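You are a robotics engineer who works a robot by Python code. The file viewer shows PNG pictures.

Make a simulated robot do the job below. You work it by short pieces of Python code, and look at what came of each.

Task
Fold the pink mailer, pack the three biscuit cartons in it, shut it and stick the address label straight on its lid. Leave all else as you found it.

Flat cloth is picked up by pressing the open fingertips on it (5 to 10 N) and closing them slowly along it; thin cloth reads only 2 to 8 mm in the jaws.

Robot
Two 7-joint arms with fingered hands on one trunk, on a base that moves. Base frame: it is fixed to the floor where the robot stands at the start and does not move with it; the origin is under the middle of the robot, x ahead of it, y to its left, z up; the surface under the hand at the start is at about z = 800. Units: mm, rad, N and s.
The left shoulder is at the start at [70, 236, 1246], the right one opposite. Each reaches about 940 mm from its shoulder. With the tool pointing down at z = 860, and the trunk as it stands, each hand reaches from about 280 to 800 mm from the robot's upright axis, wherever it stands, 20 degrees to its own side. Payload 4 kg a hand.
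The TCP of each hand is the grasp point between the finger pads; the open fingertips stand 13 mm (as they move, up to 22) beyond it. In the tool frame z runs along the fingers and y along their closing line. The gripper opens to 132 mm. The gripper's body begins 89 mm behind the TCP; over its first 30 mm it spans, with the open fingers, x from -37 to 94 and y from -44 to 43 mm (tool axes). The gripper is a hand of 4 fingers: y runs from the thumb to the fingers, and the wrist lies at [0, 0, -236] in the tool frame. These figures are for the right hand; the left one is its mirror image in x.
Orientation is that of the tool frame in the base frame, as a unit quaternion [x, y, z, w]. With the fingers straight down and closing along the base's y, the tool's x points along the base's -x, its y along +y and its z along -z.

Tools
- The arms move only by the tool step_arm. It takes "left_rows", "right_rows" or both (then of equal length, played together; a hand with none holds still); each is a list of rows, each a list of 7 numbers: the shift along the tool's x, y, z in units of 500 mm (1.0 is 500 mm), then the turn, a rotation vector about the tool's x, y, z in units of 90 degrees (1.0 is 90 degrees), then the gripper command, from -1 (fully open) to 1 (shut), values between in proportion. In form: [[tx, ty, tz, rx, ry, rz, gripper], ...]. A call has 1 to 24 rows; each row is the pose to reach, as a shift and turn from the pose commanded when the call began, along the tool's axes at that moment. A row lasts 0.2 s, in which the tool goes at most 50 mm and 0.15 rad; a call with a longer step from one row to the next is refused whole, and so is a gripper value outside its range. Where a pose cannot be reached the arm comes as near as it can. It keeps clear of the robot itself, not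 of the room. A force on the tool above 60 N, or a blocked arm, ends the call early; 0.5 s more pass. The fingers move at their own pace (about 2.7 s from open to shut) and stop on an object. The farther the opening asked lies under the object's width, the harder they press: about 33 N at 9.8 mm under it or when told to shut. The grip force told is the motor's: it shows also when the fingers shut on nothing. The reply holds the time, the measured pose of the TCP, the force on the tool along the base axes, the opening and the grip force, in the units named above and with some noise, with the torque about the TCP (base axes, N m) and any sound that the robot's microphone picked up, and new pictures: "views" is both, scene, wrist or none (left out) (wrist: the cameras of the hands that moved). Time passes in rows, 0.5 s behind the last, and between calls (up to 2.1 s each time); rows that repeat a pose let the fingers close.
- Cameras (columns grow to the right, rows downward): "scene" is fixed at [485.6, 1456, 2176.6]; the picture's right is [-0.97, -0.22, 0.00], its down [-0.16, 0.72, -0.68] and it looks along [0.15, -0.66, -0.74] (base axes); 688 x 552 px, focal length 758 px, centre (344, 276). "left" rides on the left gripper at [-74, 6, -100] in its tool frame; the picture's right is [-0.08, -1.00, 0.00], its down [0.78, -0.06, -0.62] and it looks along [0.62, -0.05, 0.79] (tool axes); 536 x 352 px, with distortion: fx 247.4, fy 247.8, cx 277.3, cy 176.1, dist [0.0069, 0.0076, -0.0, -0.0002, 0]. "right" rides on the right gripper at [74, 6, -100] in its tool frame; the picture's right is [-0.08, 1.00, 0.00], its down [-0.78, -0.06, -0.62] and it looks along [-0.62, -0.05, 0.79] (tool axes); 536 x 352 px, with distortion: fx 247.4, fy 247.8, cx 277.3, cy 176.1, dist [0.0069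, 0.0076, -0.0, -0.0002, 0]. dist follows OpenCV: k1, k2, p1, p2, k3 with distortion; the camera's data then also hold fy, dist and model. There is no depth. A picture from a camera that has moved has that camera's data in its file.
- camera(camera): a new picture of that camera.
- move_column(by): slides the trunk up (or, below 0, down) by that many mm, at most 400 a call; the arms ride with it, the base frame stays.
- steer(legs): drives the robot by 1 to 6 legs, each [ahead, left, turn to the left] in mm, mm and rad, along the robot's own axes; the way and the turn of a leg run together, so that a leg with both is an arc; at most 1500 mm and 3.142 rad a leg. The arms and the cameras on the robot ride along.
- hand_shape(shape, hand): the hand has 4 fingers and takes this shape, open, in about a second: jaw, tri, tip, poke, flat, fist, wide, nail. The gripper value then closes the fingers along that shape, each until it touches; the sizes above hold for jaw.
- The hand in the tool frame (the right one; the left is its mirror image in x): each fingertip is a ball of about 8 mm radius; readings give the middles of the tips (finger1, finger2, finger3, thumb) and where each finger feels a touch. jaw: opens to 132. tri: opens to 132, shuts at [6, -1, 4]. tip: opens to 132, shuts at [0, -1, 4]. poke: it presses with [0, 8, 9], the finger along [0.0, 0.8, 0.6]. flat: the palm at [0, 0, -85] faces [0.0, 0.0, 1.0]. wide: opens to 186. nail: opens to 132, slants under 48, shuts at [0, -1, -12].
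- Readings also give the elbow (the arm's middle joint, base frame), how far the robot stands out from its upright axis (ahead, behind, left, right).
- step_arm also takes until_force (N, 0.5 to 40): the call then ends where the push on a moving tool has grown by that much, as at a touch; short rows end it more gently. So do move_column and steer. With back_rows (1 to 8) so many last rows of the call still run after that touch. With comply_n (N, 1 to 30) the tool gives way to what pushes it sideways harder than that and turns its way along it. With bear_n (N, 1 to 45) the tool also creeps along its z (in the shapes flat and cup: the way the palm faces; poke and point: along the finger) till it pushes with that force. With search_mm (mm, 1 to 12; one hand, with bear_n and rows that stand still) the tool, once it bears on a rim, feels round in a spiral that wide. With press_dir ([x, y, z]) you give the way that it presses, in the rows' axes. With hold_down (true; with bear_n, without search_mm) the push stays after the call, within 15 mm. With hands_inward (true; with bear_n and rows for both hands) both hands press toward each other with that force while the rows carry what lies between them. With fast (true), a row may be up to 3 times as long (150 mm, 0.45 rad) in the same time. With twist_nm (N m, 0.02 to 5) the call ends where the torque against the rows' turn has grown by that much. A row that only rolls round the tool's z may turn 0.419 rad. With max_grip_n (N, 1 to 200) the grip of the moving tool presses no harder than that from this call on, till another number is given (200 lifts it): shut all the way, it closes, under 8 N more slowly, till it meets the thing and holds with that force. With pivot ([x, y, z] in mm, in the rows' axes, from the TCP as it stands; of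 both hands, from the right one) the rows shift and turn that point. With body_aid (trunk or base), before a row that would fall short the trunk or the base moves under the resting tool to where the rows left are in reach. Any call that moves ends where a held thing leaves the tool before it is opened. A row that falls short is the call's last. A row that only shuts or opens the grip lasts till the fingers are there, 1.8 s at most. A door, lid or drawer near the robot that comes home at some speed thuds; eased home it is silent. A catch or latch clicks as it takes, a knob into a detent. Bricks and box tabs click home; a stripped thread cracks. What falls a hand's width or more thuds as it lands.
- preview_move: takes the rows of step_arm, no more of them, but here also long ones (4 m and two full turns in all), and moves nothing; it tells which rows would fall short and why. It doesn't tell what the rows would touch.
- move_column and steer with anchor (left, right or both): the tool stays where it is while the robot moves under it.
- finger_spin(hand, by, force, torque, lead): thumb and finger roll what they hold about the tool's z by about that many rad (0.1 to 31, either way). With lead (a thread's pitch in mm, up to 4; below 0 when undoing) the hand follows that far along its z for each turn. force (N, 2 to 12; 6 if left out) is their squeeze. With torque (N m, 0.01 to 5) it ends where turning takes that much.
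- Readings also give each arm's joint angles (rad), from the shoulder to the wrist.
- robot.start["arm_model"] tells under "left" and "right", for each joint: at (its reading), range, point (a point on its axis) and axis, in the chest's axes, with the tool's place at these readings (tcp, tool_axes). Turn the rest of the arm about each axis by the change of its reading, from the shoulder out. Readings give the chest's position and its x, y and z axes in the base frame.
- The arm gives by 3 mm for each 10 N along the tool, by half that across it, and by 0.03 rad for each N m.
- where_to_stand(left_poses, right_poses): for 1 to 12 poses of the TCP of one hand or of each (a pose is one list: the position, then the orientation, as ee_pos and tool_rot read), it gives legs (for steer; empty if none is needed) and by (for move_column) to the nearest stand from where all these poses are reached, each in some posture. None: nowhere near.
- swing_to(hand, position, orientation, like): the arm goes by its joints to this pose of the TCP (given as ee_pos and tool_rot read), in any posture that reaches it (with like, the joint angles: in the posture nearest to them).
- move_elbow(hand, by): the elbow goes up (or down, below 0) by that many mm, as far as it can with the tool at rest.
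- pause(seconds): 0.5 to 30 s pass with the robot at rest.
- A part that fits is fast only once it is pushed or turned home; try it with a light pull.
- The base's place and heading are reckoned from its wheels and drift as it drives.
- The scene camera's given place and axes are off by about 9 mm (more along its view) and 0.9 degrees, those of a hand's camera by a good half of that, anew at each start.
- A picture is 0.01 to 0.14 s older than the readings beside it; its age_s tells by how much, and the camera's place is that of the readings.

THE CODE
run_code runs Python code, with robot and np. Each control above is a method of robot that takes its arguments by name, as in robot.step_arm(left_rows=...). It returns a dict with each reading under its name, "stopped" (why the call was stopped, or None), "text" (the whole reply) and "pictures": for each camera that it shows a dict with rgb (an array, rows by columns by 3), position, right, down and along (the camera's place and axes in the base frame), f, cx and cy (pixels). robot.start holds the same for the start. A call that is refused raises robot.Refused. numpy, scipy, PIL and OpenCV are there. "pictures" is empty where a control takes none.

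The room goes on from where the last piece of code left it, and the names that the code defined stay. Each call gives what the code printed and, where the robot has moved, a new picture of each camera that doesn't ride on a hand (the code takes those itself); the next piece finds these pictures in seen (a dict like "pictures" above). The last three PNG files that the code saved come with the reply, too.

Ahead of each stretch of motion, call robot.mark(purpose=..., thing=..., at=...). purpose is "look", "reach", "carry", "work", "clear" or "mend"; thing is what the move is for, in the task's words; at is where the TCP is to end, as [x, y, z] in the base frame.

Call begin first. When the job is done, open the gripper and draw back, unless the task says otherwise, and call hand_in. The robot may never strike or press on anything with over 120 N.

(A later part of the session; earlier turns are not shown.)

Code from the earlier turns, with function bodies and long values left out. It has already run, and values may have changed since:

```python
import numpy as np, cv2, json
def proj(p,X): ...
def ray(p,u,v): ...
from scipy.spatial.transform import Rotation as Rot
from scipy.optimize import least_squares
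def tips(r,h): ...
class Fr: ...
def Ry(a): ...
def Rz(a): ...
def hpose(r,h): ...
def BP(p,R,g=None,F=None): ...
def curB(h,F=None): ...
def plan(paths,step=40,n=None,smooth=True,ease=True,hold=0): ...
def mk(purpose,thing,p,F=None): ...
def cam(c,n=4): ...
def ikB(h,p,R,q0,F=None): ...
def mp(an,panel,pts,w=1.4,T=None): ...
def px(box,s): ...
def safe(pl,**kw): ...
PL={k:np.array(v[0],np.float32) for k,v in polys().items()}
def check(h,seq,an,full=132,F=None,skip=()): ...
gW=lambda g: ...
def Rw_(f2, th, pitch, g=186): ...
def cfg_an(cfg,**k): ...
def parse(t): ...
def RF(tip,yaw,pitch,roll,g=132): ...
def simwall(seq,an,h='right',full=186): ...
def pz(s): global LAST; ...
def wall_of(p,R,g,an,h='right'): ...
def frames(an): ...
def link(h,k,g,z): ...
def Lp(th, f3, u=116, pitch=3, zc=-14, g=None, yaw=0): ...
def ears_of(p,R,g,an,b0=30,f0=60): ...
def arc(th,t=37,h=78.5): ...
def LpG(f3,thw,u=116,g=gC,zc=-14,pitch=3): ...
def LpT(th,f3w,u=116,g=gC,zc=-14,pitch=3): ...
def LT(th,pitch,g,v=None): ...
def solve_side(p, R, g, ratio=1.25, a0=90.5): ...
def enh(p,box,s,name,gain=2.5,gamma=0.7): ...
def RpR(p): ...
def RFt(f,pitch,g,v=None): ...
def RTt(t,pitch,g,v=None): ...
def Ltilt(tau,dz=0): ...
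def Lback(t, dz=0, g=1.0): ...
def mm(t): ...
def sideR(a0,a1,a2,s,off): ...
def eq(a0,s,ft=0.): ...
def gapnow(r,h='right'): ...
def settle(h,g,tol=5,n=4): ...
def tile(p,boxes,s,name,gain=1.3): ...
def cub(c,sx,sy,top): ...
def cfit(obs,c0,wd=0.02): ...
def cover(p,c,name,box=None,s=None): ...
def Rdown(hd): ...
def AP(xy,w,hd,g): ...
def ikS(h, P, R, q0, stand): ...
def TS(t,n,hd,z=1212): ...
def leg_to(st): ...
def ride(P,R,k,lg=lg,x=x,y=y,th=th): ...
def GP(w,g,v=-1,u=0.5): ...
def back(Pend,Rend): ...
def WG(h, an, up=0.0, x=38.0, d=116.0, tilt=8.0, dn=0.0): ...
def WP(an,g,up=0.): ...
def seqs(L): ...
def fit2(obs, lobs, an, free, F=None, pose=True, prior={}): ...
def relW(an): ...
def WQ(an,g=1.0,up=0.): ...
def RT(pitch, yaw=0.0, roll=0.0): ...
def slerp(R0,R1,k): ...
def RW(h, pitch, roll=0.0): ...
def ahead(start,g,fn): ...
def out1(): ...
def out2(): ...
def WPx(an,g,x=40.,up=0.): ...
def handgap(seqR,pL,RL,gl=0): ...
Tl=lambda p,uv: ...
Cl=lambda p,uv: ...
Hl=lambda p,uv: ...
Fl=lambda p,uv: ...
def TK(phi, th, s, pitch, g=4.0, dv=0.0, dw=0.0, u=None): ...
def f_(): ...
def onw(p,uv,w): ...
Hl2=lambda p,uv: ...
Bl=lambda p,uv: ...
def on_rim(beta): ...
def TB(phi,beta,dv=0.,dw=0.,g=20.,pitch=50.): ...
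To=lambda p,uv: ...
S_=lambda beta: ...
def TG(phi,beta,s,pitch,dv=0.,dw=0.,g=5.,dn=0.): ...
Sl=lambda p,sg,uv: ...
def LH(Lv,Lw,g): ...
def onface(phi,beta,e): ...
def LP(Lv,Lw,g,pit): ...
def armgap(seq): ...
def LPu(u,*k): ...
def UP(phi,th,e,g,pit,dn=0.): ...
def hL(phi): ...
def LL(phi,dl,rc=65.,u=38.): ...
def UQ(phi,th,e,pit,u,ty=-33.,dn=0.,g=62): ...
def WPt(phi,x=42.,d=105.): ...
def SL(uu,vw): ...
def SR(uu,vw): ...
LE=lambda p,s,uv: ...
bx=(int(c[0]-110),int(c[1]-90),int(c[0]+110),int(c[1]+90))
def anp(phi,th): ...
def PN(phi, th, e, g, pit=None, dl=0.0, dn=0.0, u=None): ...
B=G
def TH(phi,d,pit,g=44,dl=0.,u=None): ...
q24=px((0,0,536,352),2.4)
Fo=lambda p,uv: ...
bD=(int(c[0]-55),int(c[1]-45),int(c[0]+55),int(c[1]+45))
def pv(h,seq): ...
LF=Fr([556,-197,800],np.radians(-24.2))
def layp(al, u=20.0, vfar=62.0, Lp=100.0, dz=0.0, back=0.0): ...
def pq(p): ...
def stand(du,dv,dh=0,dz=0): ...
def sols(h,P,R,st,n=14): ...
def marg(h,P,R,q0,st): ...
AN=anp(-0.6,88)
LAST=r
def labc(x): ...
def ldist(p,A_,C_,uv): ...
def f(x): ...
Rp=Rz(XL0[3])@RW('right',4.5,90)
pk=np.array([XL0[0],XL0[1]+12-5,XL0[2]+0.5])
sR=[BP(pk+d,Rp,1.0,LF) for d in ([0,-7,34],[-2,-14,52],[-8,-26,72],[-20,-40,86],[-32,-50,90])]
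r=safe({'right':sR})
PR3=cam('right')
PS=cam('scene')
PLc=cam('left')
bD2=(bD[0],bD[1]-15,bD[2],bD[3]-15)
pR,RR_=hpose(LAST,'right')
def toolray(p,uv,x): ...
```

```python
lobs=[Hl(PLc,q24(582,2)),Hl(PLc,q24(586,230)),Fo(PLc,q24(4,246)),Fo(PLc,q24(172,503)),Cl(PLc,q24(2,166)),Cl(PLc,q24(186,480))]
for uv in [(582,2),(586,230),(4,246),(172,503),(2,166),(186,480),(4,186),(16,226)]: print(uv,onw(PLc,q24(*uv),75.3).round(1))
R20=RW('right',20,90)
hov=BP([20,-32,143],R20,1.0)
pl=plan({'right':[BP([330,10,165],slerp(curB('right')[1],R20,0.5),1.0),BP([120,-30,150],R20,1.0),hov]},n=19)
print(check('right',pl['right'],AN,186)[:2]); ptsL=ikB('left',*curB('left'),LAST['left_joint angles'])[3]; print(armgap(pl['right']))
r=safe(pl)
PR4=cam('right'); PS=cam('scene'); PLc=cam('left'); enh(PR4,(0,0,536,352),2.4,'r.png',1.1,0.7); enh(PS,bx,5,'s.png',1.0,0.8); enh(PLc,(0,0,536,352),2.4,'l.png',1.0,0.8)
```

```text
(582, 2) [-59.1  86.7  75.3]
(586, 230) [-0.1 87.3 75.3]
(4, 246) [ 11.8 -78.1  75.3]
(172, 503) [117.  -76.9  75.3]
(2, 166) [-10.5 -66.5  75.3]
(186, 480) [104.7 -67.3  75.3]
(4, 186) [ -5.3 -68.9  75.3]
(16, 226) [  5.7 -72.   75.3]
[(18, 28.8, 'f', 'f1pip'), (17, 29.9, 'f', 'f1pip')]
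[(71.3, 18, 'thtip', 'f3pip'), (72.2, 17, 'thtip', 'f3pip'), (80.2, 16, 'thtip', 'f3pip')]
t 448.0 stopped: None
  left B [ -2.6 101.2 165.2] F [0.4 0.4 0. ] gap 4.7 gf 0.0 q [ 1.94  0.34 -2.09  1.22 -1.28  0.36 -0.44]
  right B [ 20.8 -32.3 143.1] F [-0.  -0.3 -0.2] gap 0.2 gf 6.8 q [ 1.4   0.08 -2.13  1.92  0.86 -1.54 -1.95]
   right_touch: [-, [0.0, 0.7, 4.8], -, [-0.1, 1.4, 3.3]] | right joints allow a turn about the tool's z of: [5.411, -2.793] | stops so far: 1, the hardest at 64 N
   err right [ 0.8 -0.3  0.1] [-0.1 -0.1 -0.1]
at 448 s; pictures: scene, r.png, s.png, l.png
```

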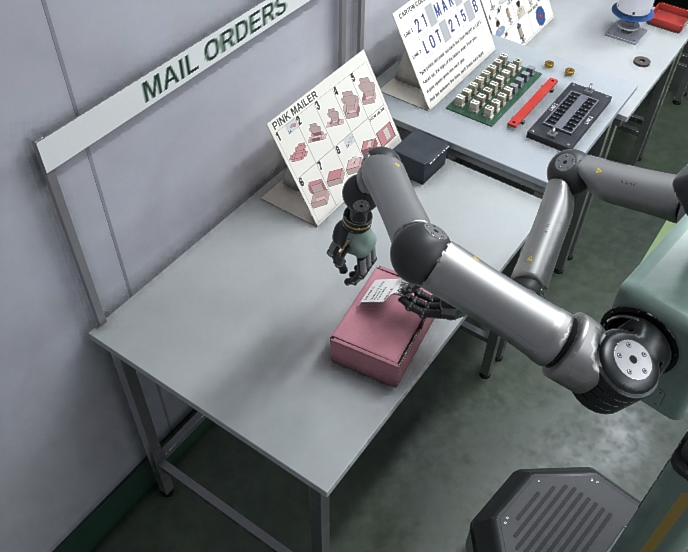

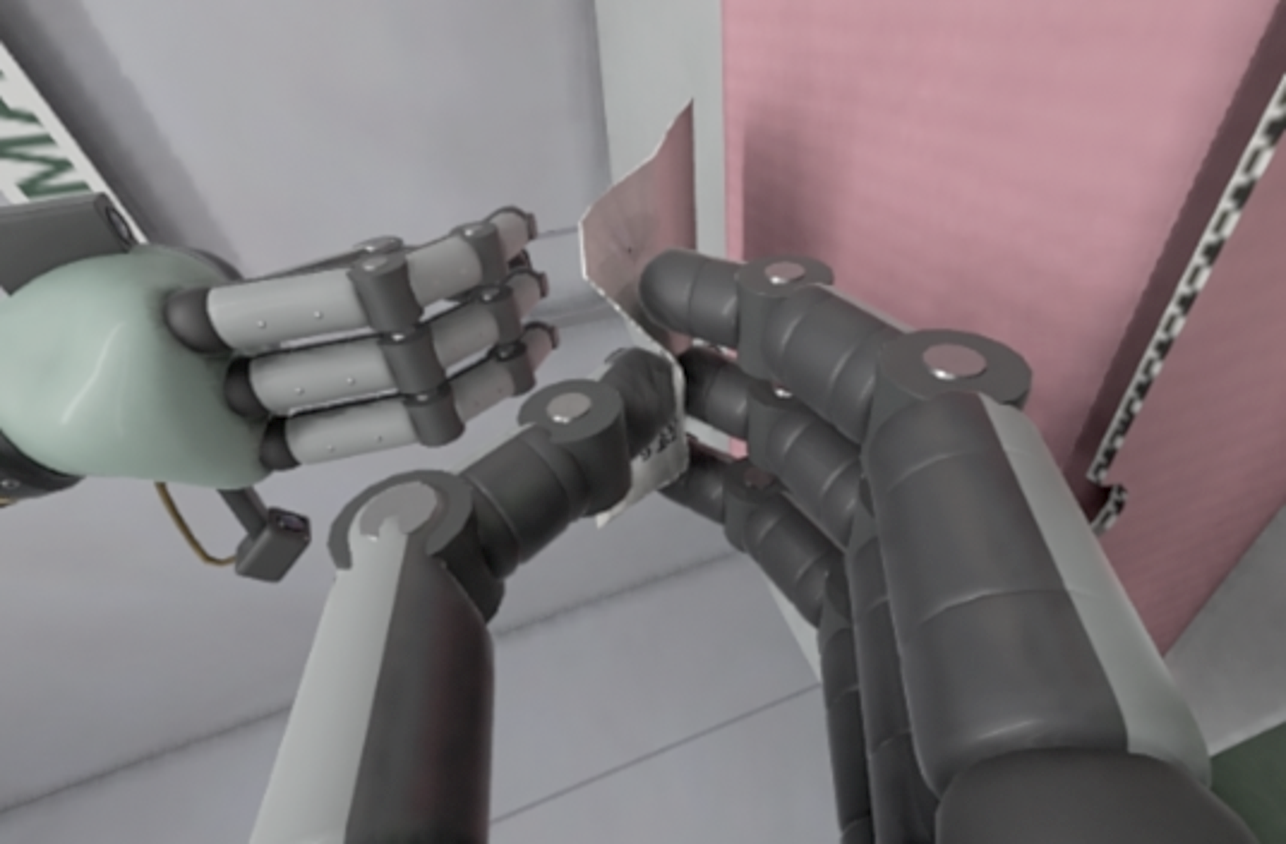

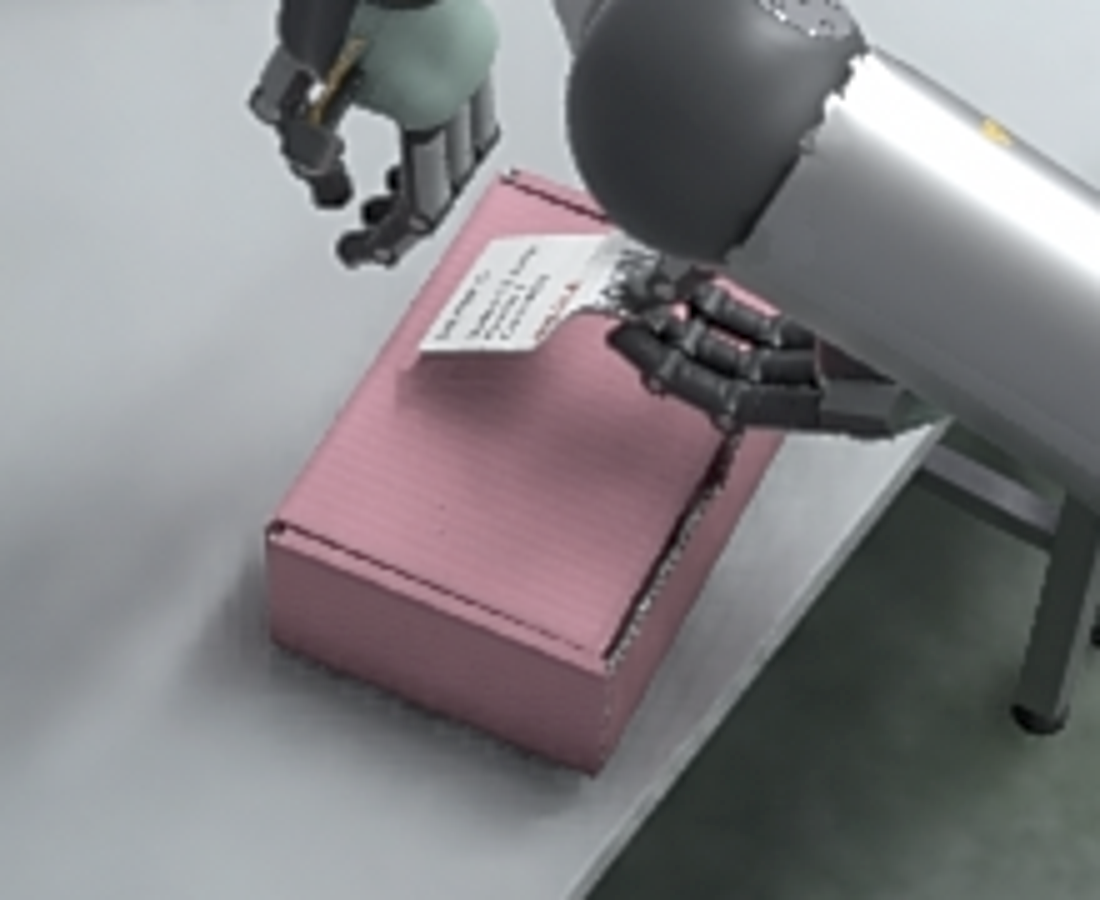

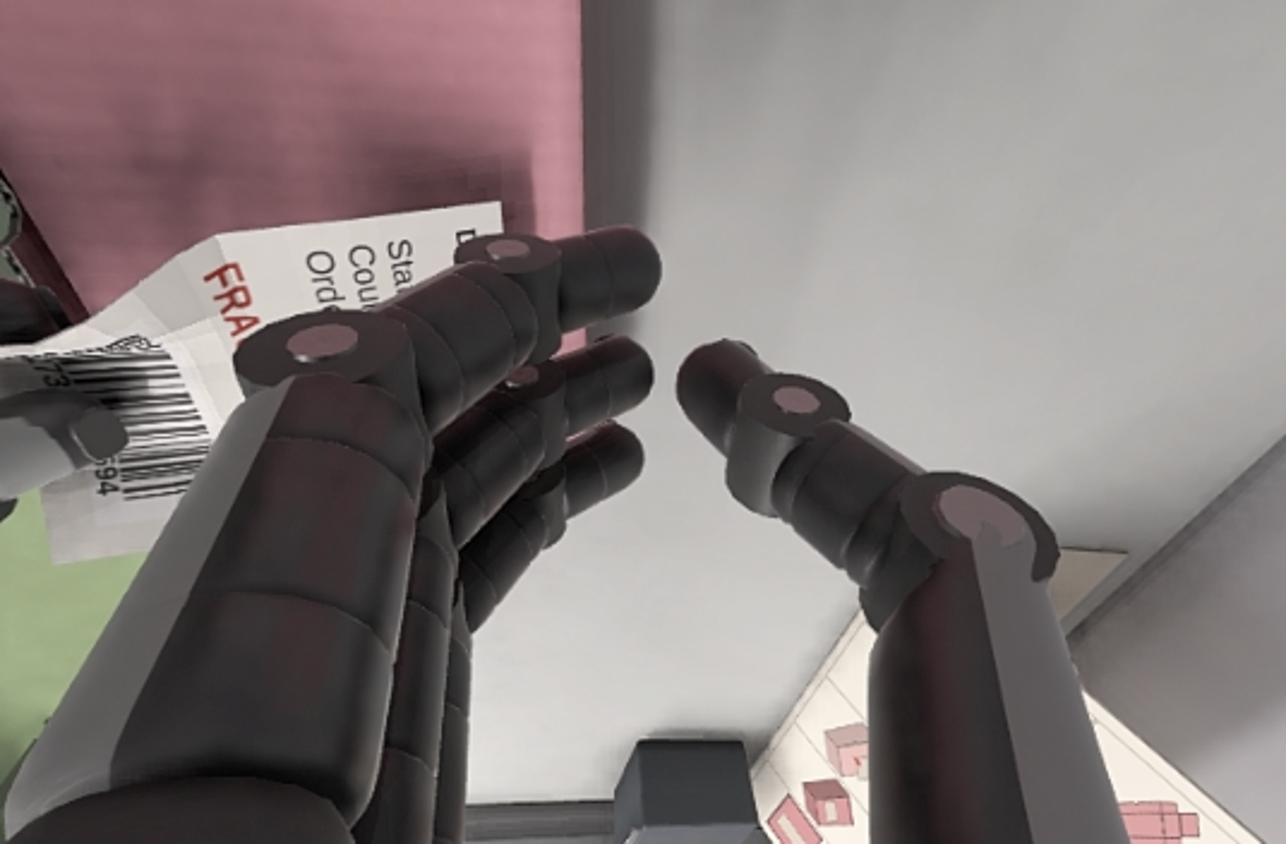

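```python
qs=px(bx,5)
def model(x):
    G=Fr([B.c[0]+x[0],B.c[1]+x[1],800],B.ang+np.radians(x[2])); a=dict(AN,b=x[3],f=x[4]); a['lid']=180-x[3]+0.6
    d=Rz(x[10])@Ry(x[11])@np.array([38.2,0,0]); c=np.array(x[7:10]); return G,a,G.P(c-d),G.P(c+d)
def f(x):
    G,a,El,Er=model(x); T_=frames(a); M=lambda pan,q:G.P(mp(a,pan,[q],1.4,T_)[0]); r=[]
    Hn=(M('lid',(-90,152.8,0)),M('lid',(90,152.8,0))); Rm=(M('f',(-110,-152.8,1.4)),M('f',(110,-152.8,1.4))); Cr=(M('lid',(-90,307.4,0)),M('lid',(90,307.4,0)))
    for p,L_,uv in [(PLc,Hn,(582,2)),(PLc,Hn,(586,228)),(PR4,Hn,(721,2)),(PR4,Hn,(729,255)),(PR4,Rm,(1283,90)),(PR4,Rm,(1100,468)),(PR4,Cr,(1271,2)),(PR4,Cr,(1125,385)),(PLc,Cr,(2,168))]: r.append(ldist(p,*L_,q24(*uv)))
    r+=list(.5*(np.ravel(proj(PR4,M('f',(11,-152.8,1.4))))-q24(1099,475)))
    sh=np.array(x[5:7])
    for P_,uv in [(M('base',(-123,79,0)),(273,641)),(M('base',(-123,-79,0)),(595,775)),(M('b',(-119.8,152.8,0)),(268,523)),(M('b',(119.8,152.8,0)),(505,170)),(M('f',(-119.8,-152.8,0)),(608,668)),(El,(421,352)),(Er,(494,238))]: r+=list(2*(np.ravel(proj(PS,P_))+sh-qs(*uv)))
    r+=list(np.ravel(proj(PLc,El))-q24(500,201))+list(np.ravel(proj(PR4,Er))-q24(692,99))+[ldist(PR4,El,Er,q24(696,248)),ldist(PLc,El,Er,q24(502,233))]
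    return np.r_[r,0.05*x[0],0.05*x[1],0.3*(x[4]-90)]
s=least_squares(f,[0,0,0,86,90,0,0,20,62,98,0,0]); print(s.x.round(1)); print(s.fun.round(1))
G,a,El,Er=model(s.x); print(G.inv(G.c),B.inv(G.c).round(1),G.inv(El).round(1),G.inv(Er).round(1),'TCP',G.inv(hpose(LAST,'right')[0]).round(1), mp(a,'lid',[(0,152.8,0),(0,307.4,0)]).round(1))
print(PL['f'].reshape(-1,2).round(0).tolist())
```

```text
[ 1.4  1.  -1.  86.8 91.1  0.9 -0.4 20.  62.3 98.8 -1.5  0.7]
[-1.8 -3.8 -1.9  0.4 -2.1  1.7 -1.3  7.8 -2.6 -1.4 -1.2  0.5 -1.2  0.
  0.6 -0.8  1.   0.5 -0.2  0.6  0.9 -1.7 -1.3  0.8  0.3 -0.6 -2.4 -0.3
 -2.4  0.6 -0.5  0.1  0.   0.3]
[0. 0. 0.] [-1.3  1.1  0. ] [-18.1  63.3  99.2] [58.2 61.3 98.4] TCP [ 22.6 -33.  143.1] [[  0.   83.3  76.3]
 [  0.  -71.3  74.7]]
[[-120.0, -79.0], [-120.0, -153.0], [-10.0, -153.0], [-7.0, -145.0], [0.0, -142.0], [7.0, -145.0], [10.0, -153.0], [120.0, -153.0], [120.0, -79.0]]
at 448 s; pictures: none, as the robot has not moved
```

```python
B=Fr([B.c[0]+1.4,B.c[1]+1.0,800],B.ang+np.radians(-0.5)); AN=dict(a)
pR,RRb=curB('right'); print(pR.round(1),np.degrees(Rot.from_matrix(RRb@R20.T).as_rotvec()).round(2))
yawL=0.5+1.3
ULAB=20.; VF=64.5
def LAY(pit,h,dist,g=1.0,lift=0.):
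    Q=Rz(yawL); p=np.array([ULAB,VF,76.2+h])+Q@np.array([0.0,-dist,0]); R=Q@RW('right',pit,90); return BP(p-lift*R[:,1],R,g)
sR=[LAY(20,58,96),LAY(20,50,96),LAY(20.5,44,96.5),LAY(23,40,98),LAY(26.5,36,99.3),LAY(30,32,100.5)]
def LPr(u,v,h,pit=84): R=RW('left',pit,90); return BP(np.array([u,v,76.4+8.3+h])-R@np.array([0,10.5,5.]),R,gW(5))
print(check('right',sR,AN,186)[:2])
for v in (52,55):
    p=LPr(ULAB,v,0); print(v,handgap([sR[-1]],p[0],p[1],5))
print(B.inv(sR[0][0]),B.inv(sR[-1][0]))
sL=plan({'left':[LPr(ULAB-7,60,34),LPr(ULAB-9,54,14)]},n=6)['left']
print([handgap([x],y[0],y[1],5)[0][0] for x,y in zip(sR,sL)])
```

```text
[ 21.6 -32.9 143. ] [-0.  -0.   0.5]
[(5, 4.1, 'f', 'f2mid'), (3, 5.4, 'f', 'f1pip')]
52 [(np.float64(21.9), 0, 'thtip', 'f2pip')]
55 [(np.float64(24.8), 0, 'thtip', 'f2pip')]
[ 23.01543287 -31.4526298  134.2       ] [ 23.15678129 -35.95040932 108.2       ]
[np.float64(68.3), np.float64(59.6), np.float64(50.2), np.float64(40.3), np.float64(31.9), np.float64(29.9)]
at 448 s; pictures: none, as the robot has not moved
```

```python
yawL=0.5+0.7
sR=[LAY(20,58,96),LAY(20,50,96),LAY(20.5,44,96.5),LAY(23,40,98),LAY(26.5,36.5,99.3),LAY(30,33,100.3)]
sL=plan({'left':[LPr(ULAB-12,70,45),LPr(ULAB-9,56,22)]},n=6)['left']
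mk('carry','address label',B.inv(sR[-1][0]))
r=safe({'left':sL,'right':sR})
PR4=cam('right'); PS=cam('scene'); PLc=cam('left'); enh(PR4,(0,0,536,352),2.4,'r.png',1.1,0.7); enh(PS,bx,5,'s.png',1.0,0.8); enh(PLc,(0,0,536,352),2.4,'l.png',1.0,0.8)
```

```text
t 450.3 stopped: None
  left B [ 11.9  66.2 112.1] F [0.1 0.2 0.2] gap 4.7 gf 0.0 q [ 1.87  0.38 -2.05  1.38 -1.23  0.24 -0.32]
  right B [ 22.1 -35.7 110.1] F [-0.   0.4 -0.3] gap 0.2 gf 7.4 q [ 1.06  0.19 -1.77  1.91  0.64 -1.46 -2.16]
   right_touch: [-, [0.3, 0.6, 4.5], -, [-0.3, 0.0, 3.8]] | left joints allow a turn about the tool's z of: [2.967, -3.316] | right joints allow a turn about the tool's z of: [3.142, -3.491] | stops so far: 1, the hardest at 64 N
   err left [ 0.9  0.3 -0.7] [-0.   0.  -0.1]
   err right [0.  0.  0.9] [ 0.1 -0.2 -0.2]
at 450 s; pictures: scene, r.png, s.png, l.png
```

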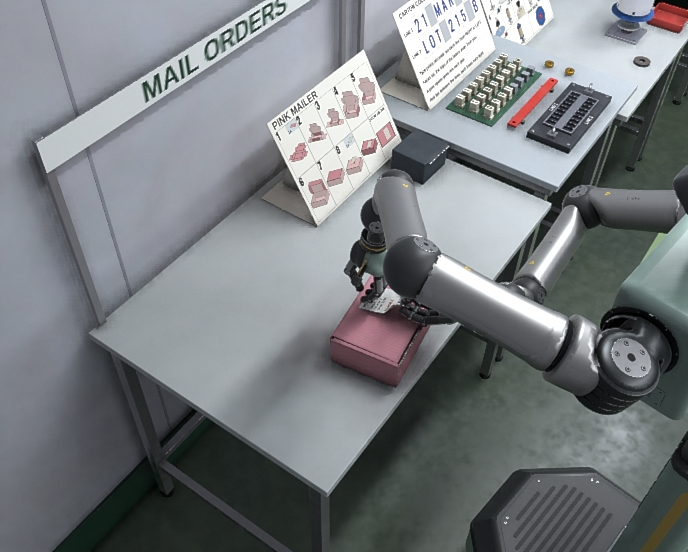

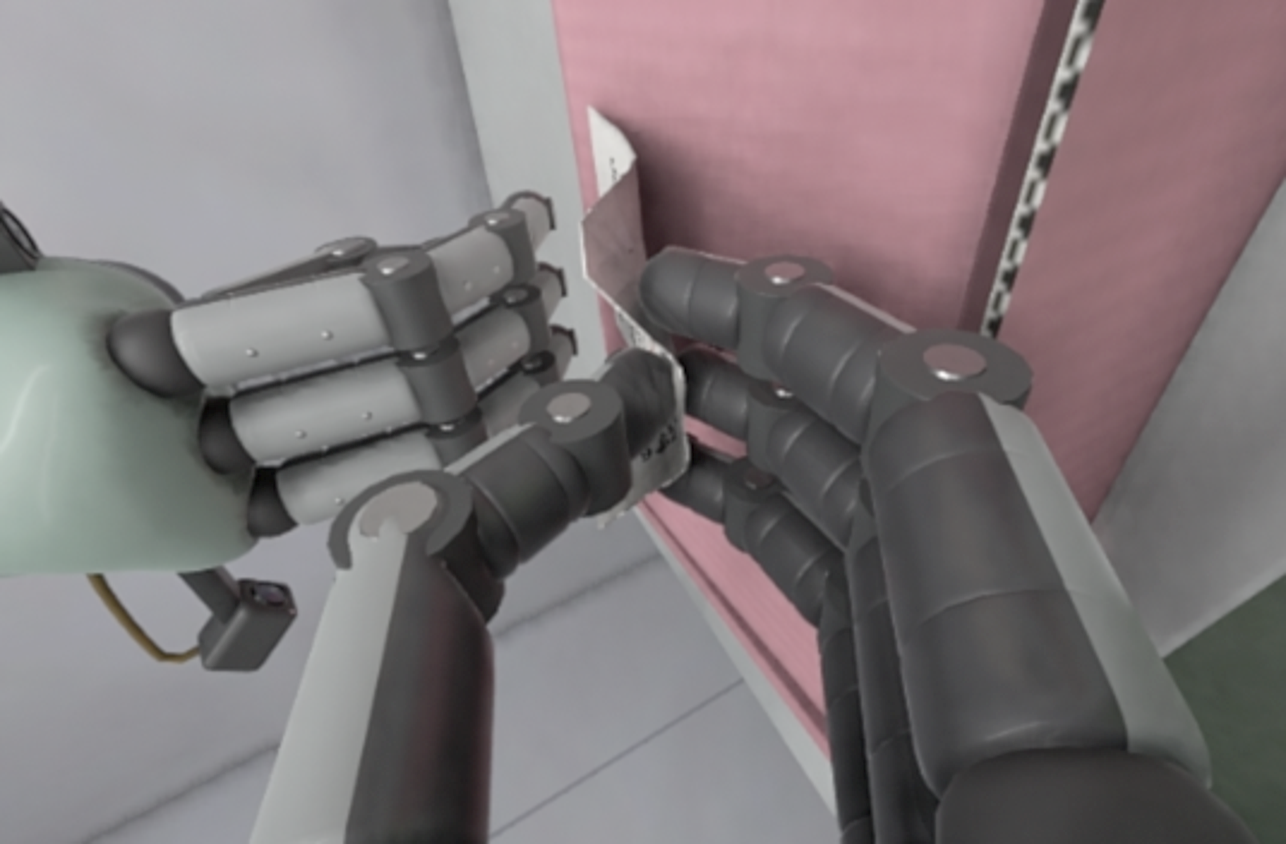

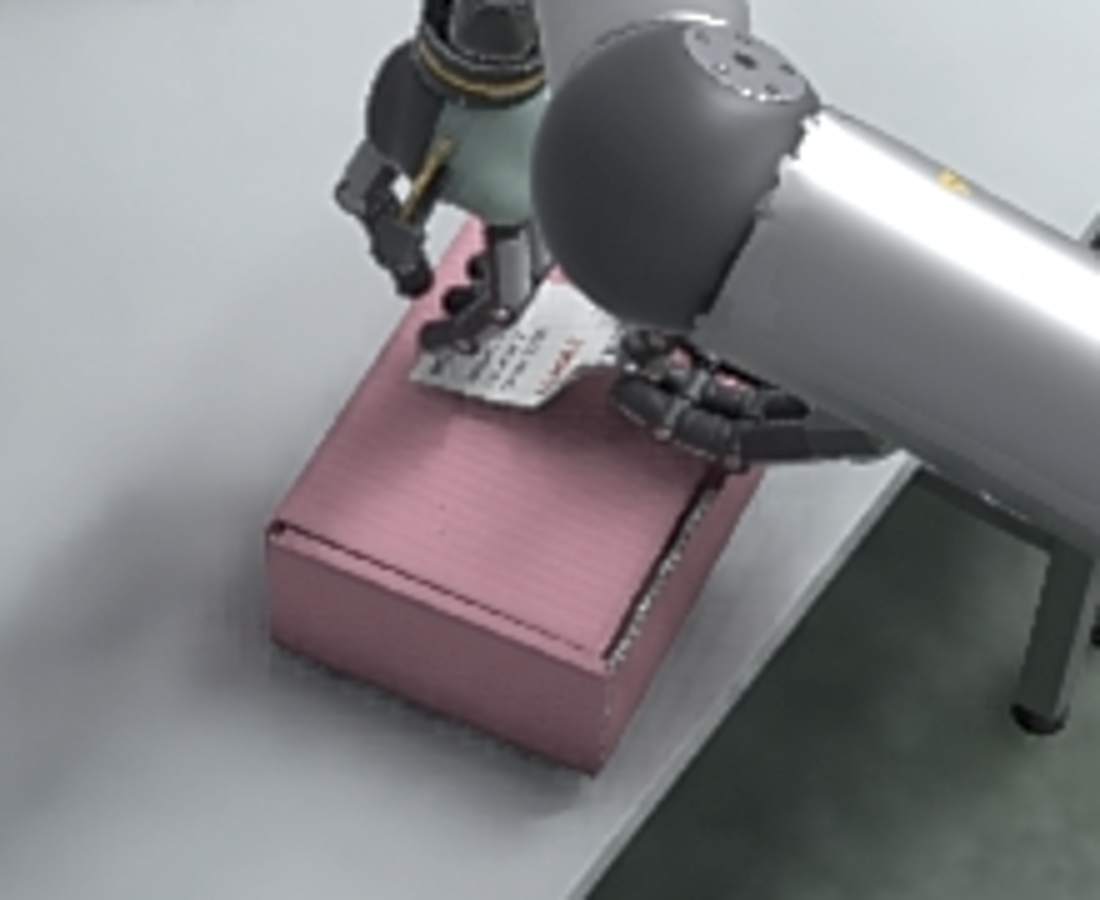

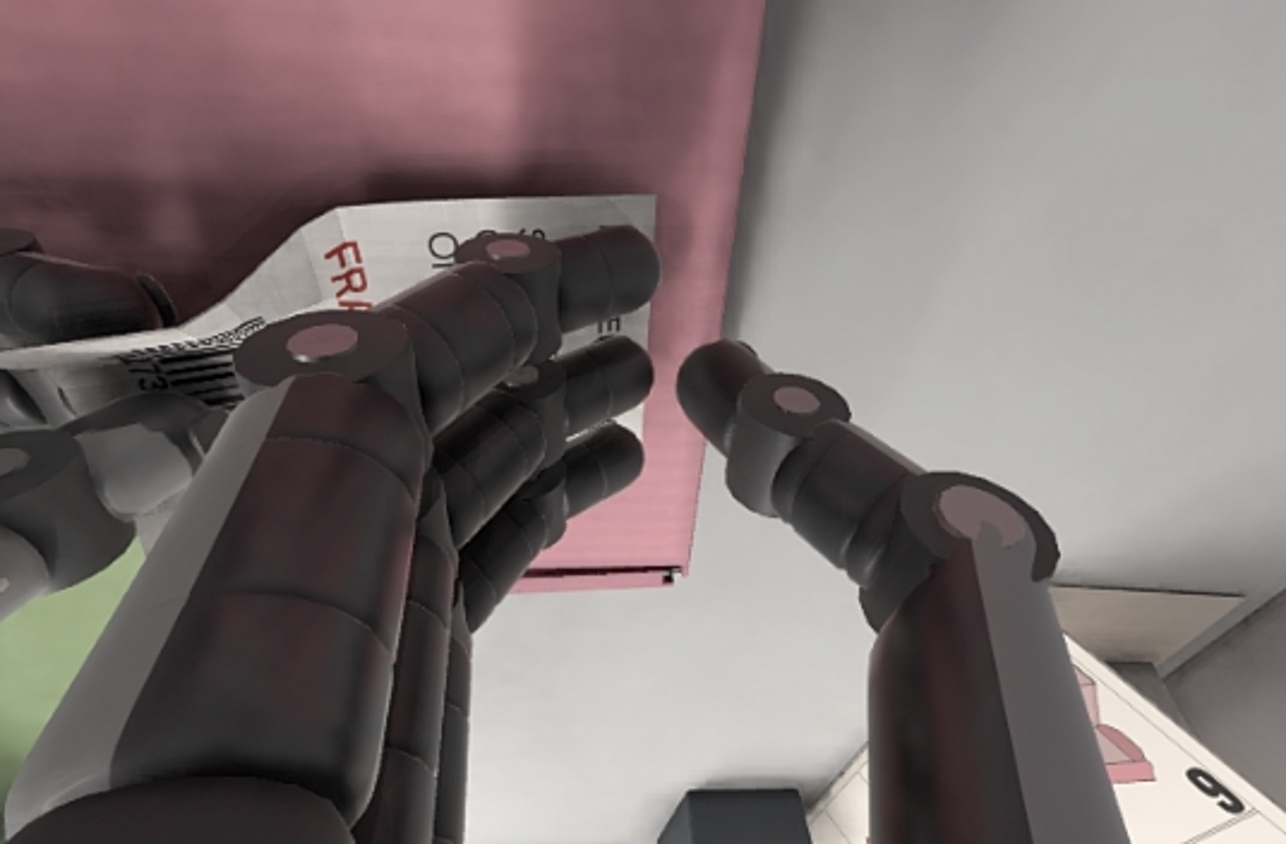

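```python
def edgefit(p,a_,b_,half=4,n=30,ch=1,skip=None):
    im=cv2.GaussianBlur(p['rgb'][:,:,ch].astype(np.float32),(0,0),0.7); a_=np.array(a_,float); b_=np.array(b_,float); t=(b_-a_)/np.linalg.norm(b_-a_); nn=np.array([-t[1],t[0]]); out=[]
    for k in np.linspace(0,1,n):
        c=a_+k*(b_-a_); s=np.linspace(-half,half,41); P_=(c[None]+s[:,None]*nn).astype(np.float32)
        v=cv2.remap(im,P_[:,0][None],P_[:,1][None],cv2.INTER_CUBIC)[0]; g=np.abs(np.gradient(v)); g=np.maximum(g-0.5*g.max(),0); out.append(c+nn*(g@s/g.sum()))
    return np.array(out)
def lineon(p,pts,w=76.3):
    X=np.array([onw(p,q,w)[:2] for q in pts]); c=X.mean(0); u_,s_,vt=np.linalg.svd(X-c); d=vt[0]*np.sign(vt[0][np.argmax(np.abs(vt[0]))]); return c.round(1),round(float(np.degrees(np.arctan2(d[1],d[0]))),2),round(float(np.std((X-c)@vt[1])),2)
E=np.vstack([edgefit(PLc,q24(656,200),q24(655,228),3,8),edgefit(PLc,q24(650,305),q24(648,338),3,8),edgefit(PLc,q24(644,402),q24(642,422),3,6)])
Hh=np.vstack([edgefit(PLc,q24(764,8),q24(722,330),4,30),edgefit(PLc,q24(706,450),q24(691,560),4,12)])
print('far edge',lineon(PLc,E),'hinge',lineon(PLc,Hh)); print(onw(PLc,q24(656,195),76.3),onw(PLc,q24(500,198),78),onw(PLc,q24(690,570),76.3))
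print('right cam: far right corner',onw(PR4,q24(589,105),76.3))
```

```text
far edge (array([11.4, 65.6]), 0.03, 0.33) hinge (array([ 7.2, 84.5]), 1.2, 0.2)
[-17.87957207  65.36050686  76.3       ] [-16.21969495  31.99664884  78.        ] [113.88229016  86.88115645  76.3       ]
right cam: far right corner [58.8047501  67.20440803 76.3       ]
at 450 s; pictures: none, as the robot has not moved
```

```python
sL=[LPr(11.5,56,h) for h in (13,6,2,-1,-4,-7)]
mk('work','address label',B.inv(sL[3][0]))
r=safe({'left':sL},until_force=5)
print(B.inv(tips(r,'left')).round(1))
PR4=cam('right'); PS=cam('scene'); PLc=cam('left'); enh(PR4,(0,0,536,352),2.4,'r.png',1.1,0.7); enh(PLc,(0,0,536,352),2.4,'l.png',1.0,0.8)
```

```text
t 452.0 stopped: stopped in row 5 (left hand): the force on the tool changed by as much as was asked; the commanded pose now lies on the row's line, as far along as the tool got
  left B [12.3 65.3 92.7] F [-0.2 -0.1  1. ] gap 5.0 gf 0.0 q [ 1.83  0.38 -2.06  1.37 -1.2   0.21 -0.32]
  right B [ 22.  -35.7 110. ] F [-1.1  0.3 -0.2] gap 0.2 gf 7.2 q [ 1.06  0.19 -1.77  1.91  0.64 -1.46 -2.17]
   left_touch: [-, -, [22.8, 9.3, 13.9], -] | right_touch: [-, [-0.1, 1.1, 4.6], -, [-0.4, 1.2, 3.3]] | left joints allow a turn about the tool's z of: [2.967, -3.316] | stops so far: 1, the hardest at 64 N | stopped in row 5 (left hand): the force on the tool changed by as much as was asked; the commanded pose now lies on the row's line, as far along as the tool got
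   err left [ 0.7 -0.7 -0.3] [-0.   0.  -0.1]
[[-10.1  55.1  86.8]
 [ 12.7  56.   86. ]
 [ 35.7  55.1  86.4]
 [ 12.4  77.7  90. ]]
at 452 s; pictures: scene, r.png, l.png
```

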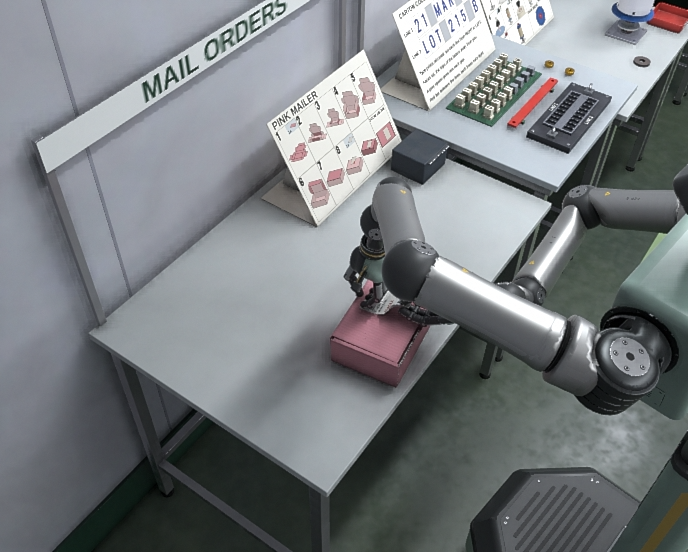

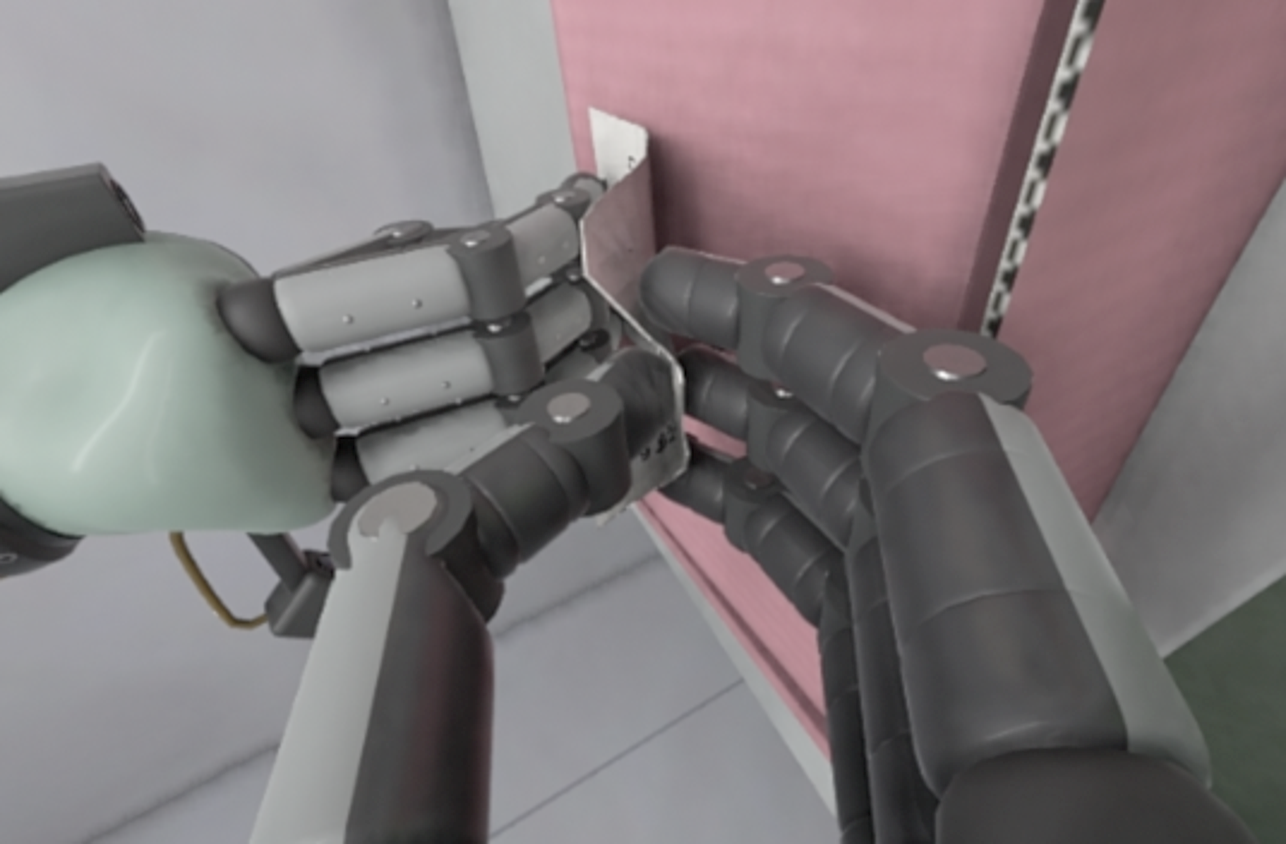

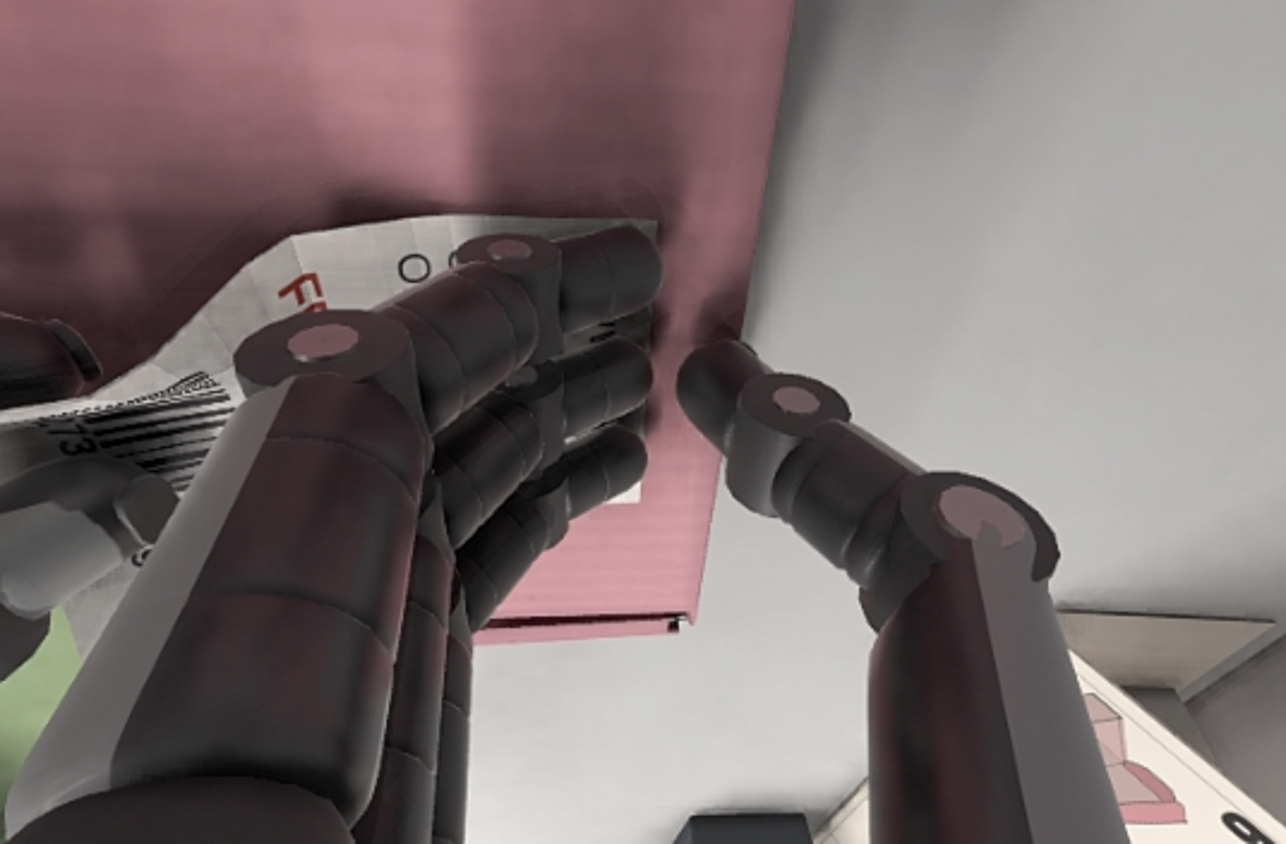

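```python
pl0,Rl0=curB('left')
sR=[LAY(30,33,100.3,gW(6),2),LAY(30,33,100.3,gW(12),4.5),LAY(30,33,101,gW(12),4.5),LAY(30,33,110,gW(12),4.5),LAY(30,33,124,gW(12),4.5),LAY(30,34,140,gW(12),4.5),LAY(30,35,154,gW(12),4.5)]
print(check('right',sR,AN,186)[:2])
sL=[BP(pl0+[0,0,-2],Rl0,gW(5))]*len(sR)
mk('clear','address label',B.inv(sR[-1][0]))
r=safe({'left':sL,'right':sR})
PR4=cam('right'); PS=cam('scene'); PLc=cam('left'); enh(PR4,(0,0,536,352),2.4,'r.png',1.1,0.7); enh(PS,bx,5,'s.png',1.0,0.8); enh(PLc,(0,0,536,352),2.4,'l.png',1.0,0.8)
```

```text
[(0, 5.3, 'lid', 'f1dip'), (4, 5.4, 'f', 'f2dip')]
t 454.1 stopped: None
  left B [12.  65.5 92.1] F [-0.1 -2.3  4.2] gap 4.5 gf 0.0 q [ 1.83  0.38 -2.06  1.37 -1.2   0.21 -0.32]
  right B [ 23.8 -86.3 115.4] F [-0.4  0.1  0.3] gap 13.2 gf 0.1 q [ 1.25  0.17 -2.    2.06  0.69 -1.6  -1.96]
   left_touch: [-, [-0.3, 9.6, 15.3], [23.2, 8.6, 14.7], -] | right_touch: [-, [0.2, 7.5, 3.8], -, -] | left joints allow a turn about the tool's z of: [2.967, -3.316] | right joints allow a turn about the tool's z of: [5.411, -2.269] | stops so far: 1, the hardest at 64 N
   err left [ 0.4 -0.4  1.1] [-0.1 -0.1 -0.1]
   err right [0.6 0.9 0.3] [ 0.3 -0.2 -0.2]
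at 454 s; pictures: scene, r.png, s.png, l.png
```

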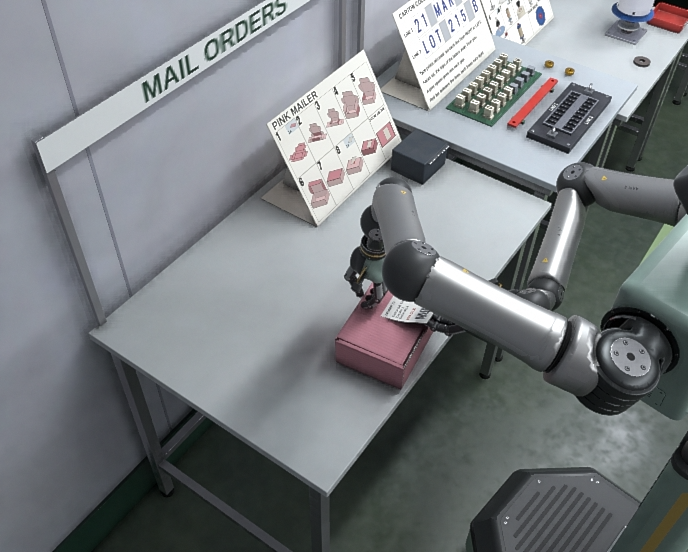

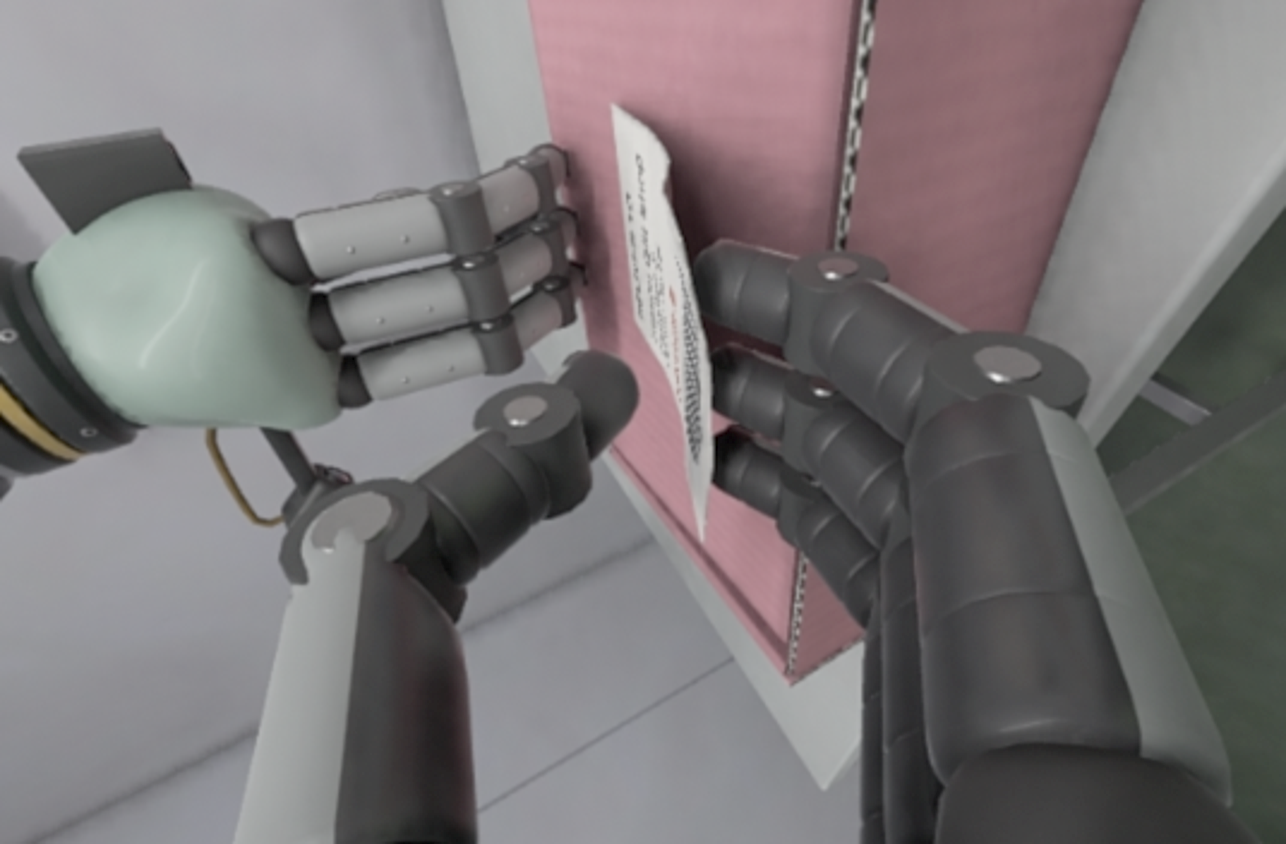

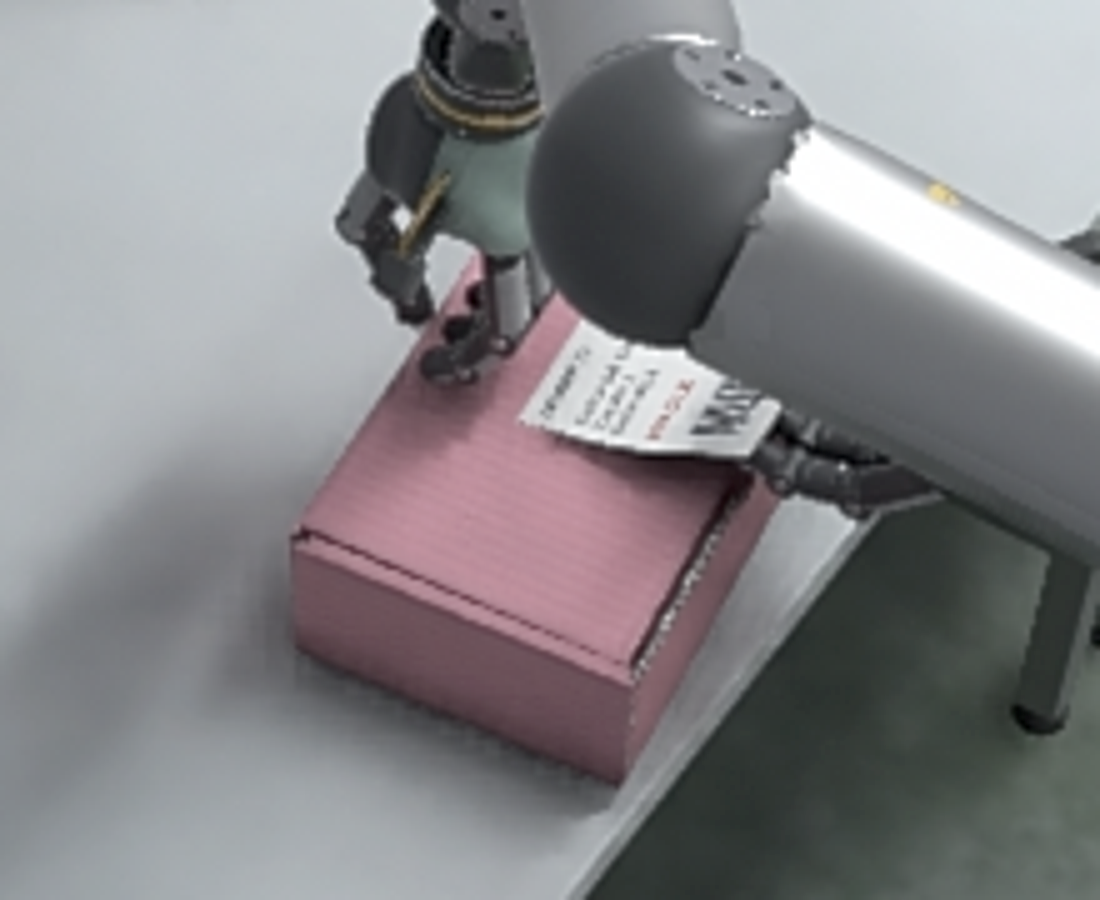

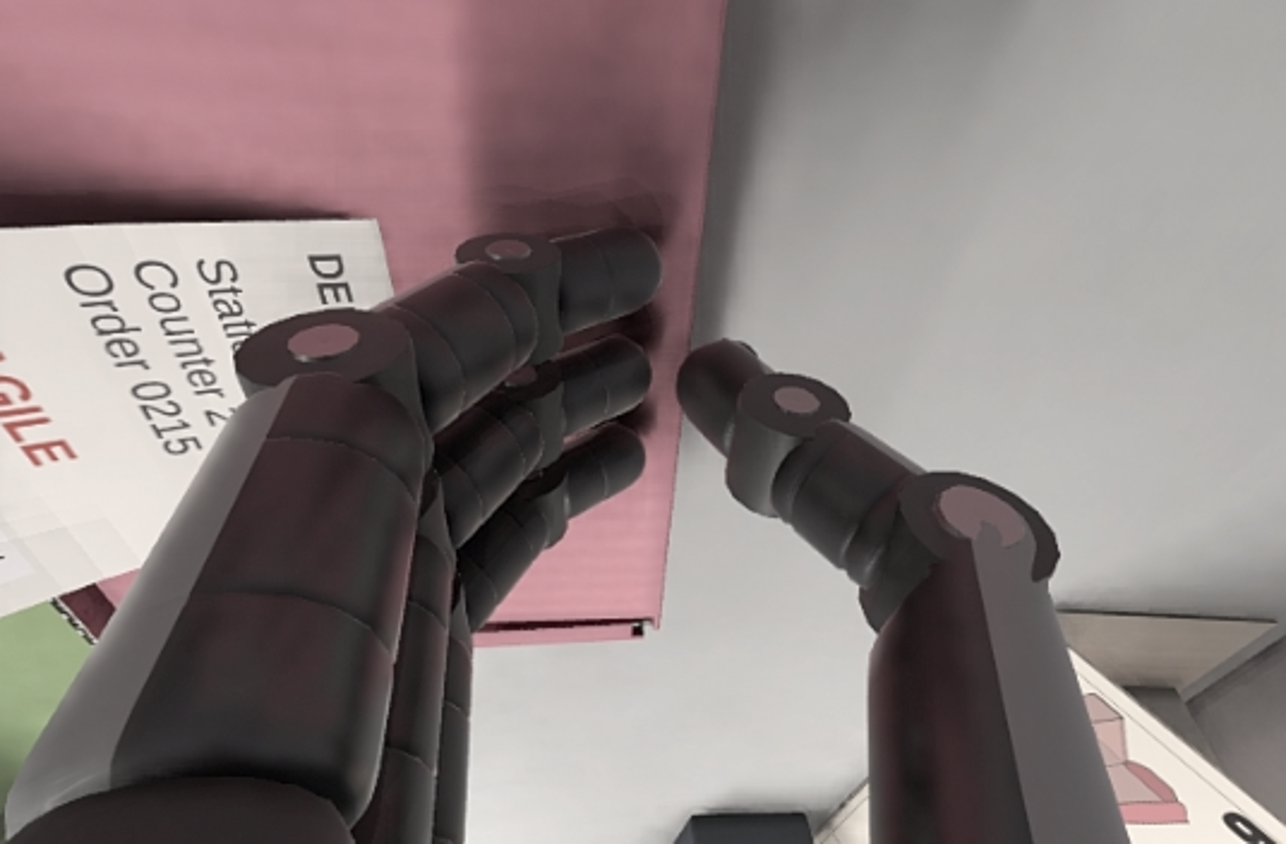

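```python
Hh=np.vstack([edgefit(PLc,q24(727,8),q24(693,330),4,30),edgefit(PLc,q24(679,440),q24(661,610),4,14)])
print('hinge',lineon(PLc,Hh),'corner',onw(PLc,q24(659,622),76.3).round(1))
print('label far-left',onw(PLc,q24(376,219),76.5).round(1),onw(PLc,q24(392,292),76.5).round(1))
print('right cam',onw(PR4,q24(612,103),76.5).round(1),onw(PR4,q24(637,317),76.5).round(1),'rim',[onw(PR4,q24(*uv),75).round(1) for uv in [(869,2),(843,248),(792,682)]],'hinge',[onw(PR4,q24(*uv),76.3).round(1) for uv in [(529,2),(550,140)]])
print('table edge',[onw(PR4,q24(*uv),0).round(1) for uv in [(1100,415),(1284,130),(828,790)]])
print(LAST['right_fingertips'],B.inv(tips(LAST,'right')).round(1))
enh(PR4,(230,20,380,240),6,'r.png',1.1,0.7)
```

```text
hinge (array([ 3.6, 72.7]), 0.82, 0.22) corner [114.5  73.4  76.3]
label far-left [-16.9  12.5  76.5] [-2.6 12.4 76.5]
right cam [60.2  9.4 76.5] [-12.8   8.   76.5] rim [array([ 87.5, -91.2,  75. ]), array([ 46.9, -92.4,  75. ]), array([-124.2,  -94.2,   75. ])] hinge [array([83.8, 70.8, 76.3]), array([38.3, 74.3, 76.3])]
table edge [array([ -11. , -121.1,    0. ]), array([  61. , -126.6,    0. ]), array([-392.7,  -70.8,    0. ])]
[[22.7, 13.9, 4.5], [0.0, 13.9, 4.2], [-22.2, 14.6, 4.2], [-0.4, -15.8, 2.3]] [[ 46.6 -88.9 101.2]
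 [ 23.9 -89.5 101.2]
 [  1.7 -90.3 100.6]
 [ 23.2 -76.5 128. ]]
at 454 s; pictures: r.png
```

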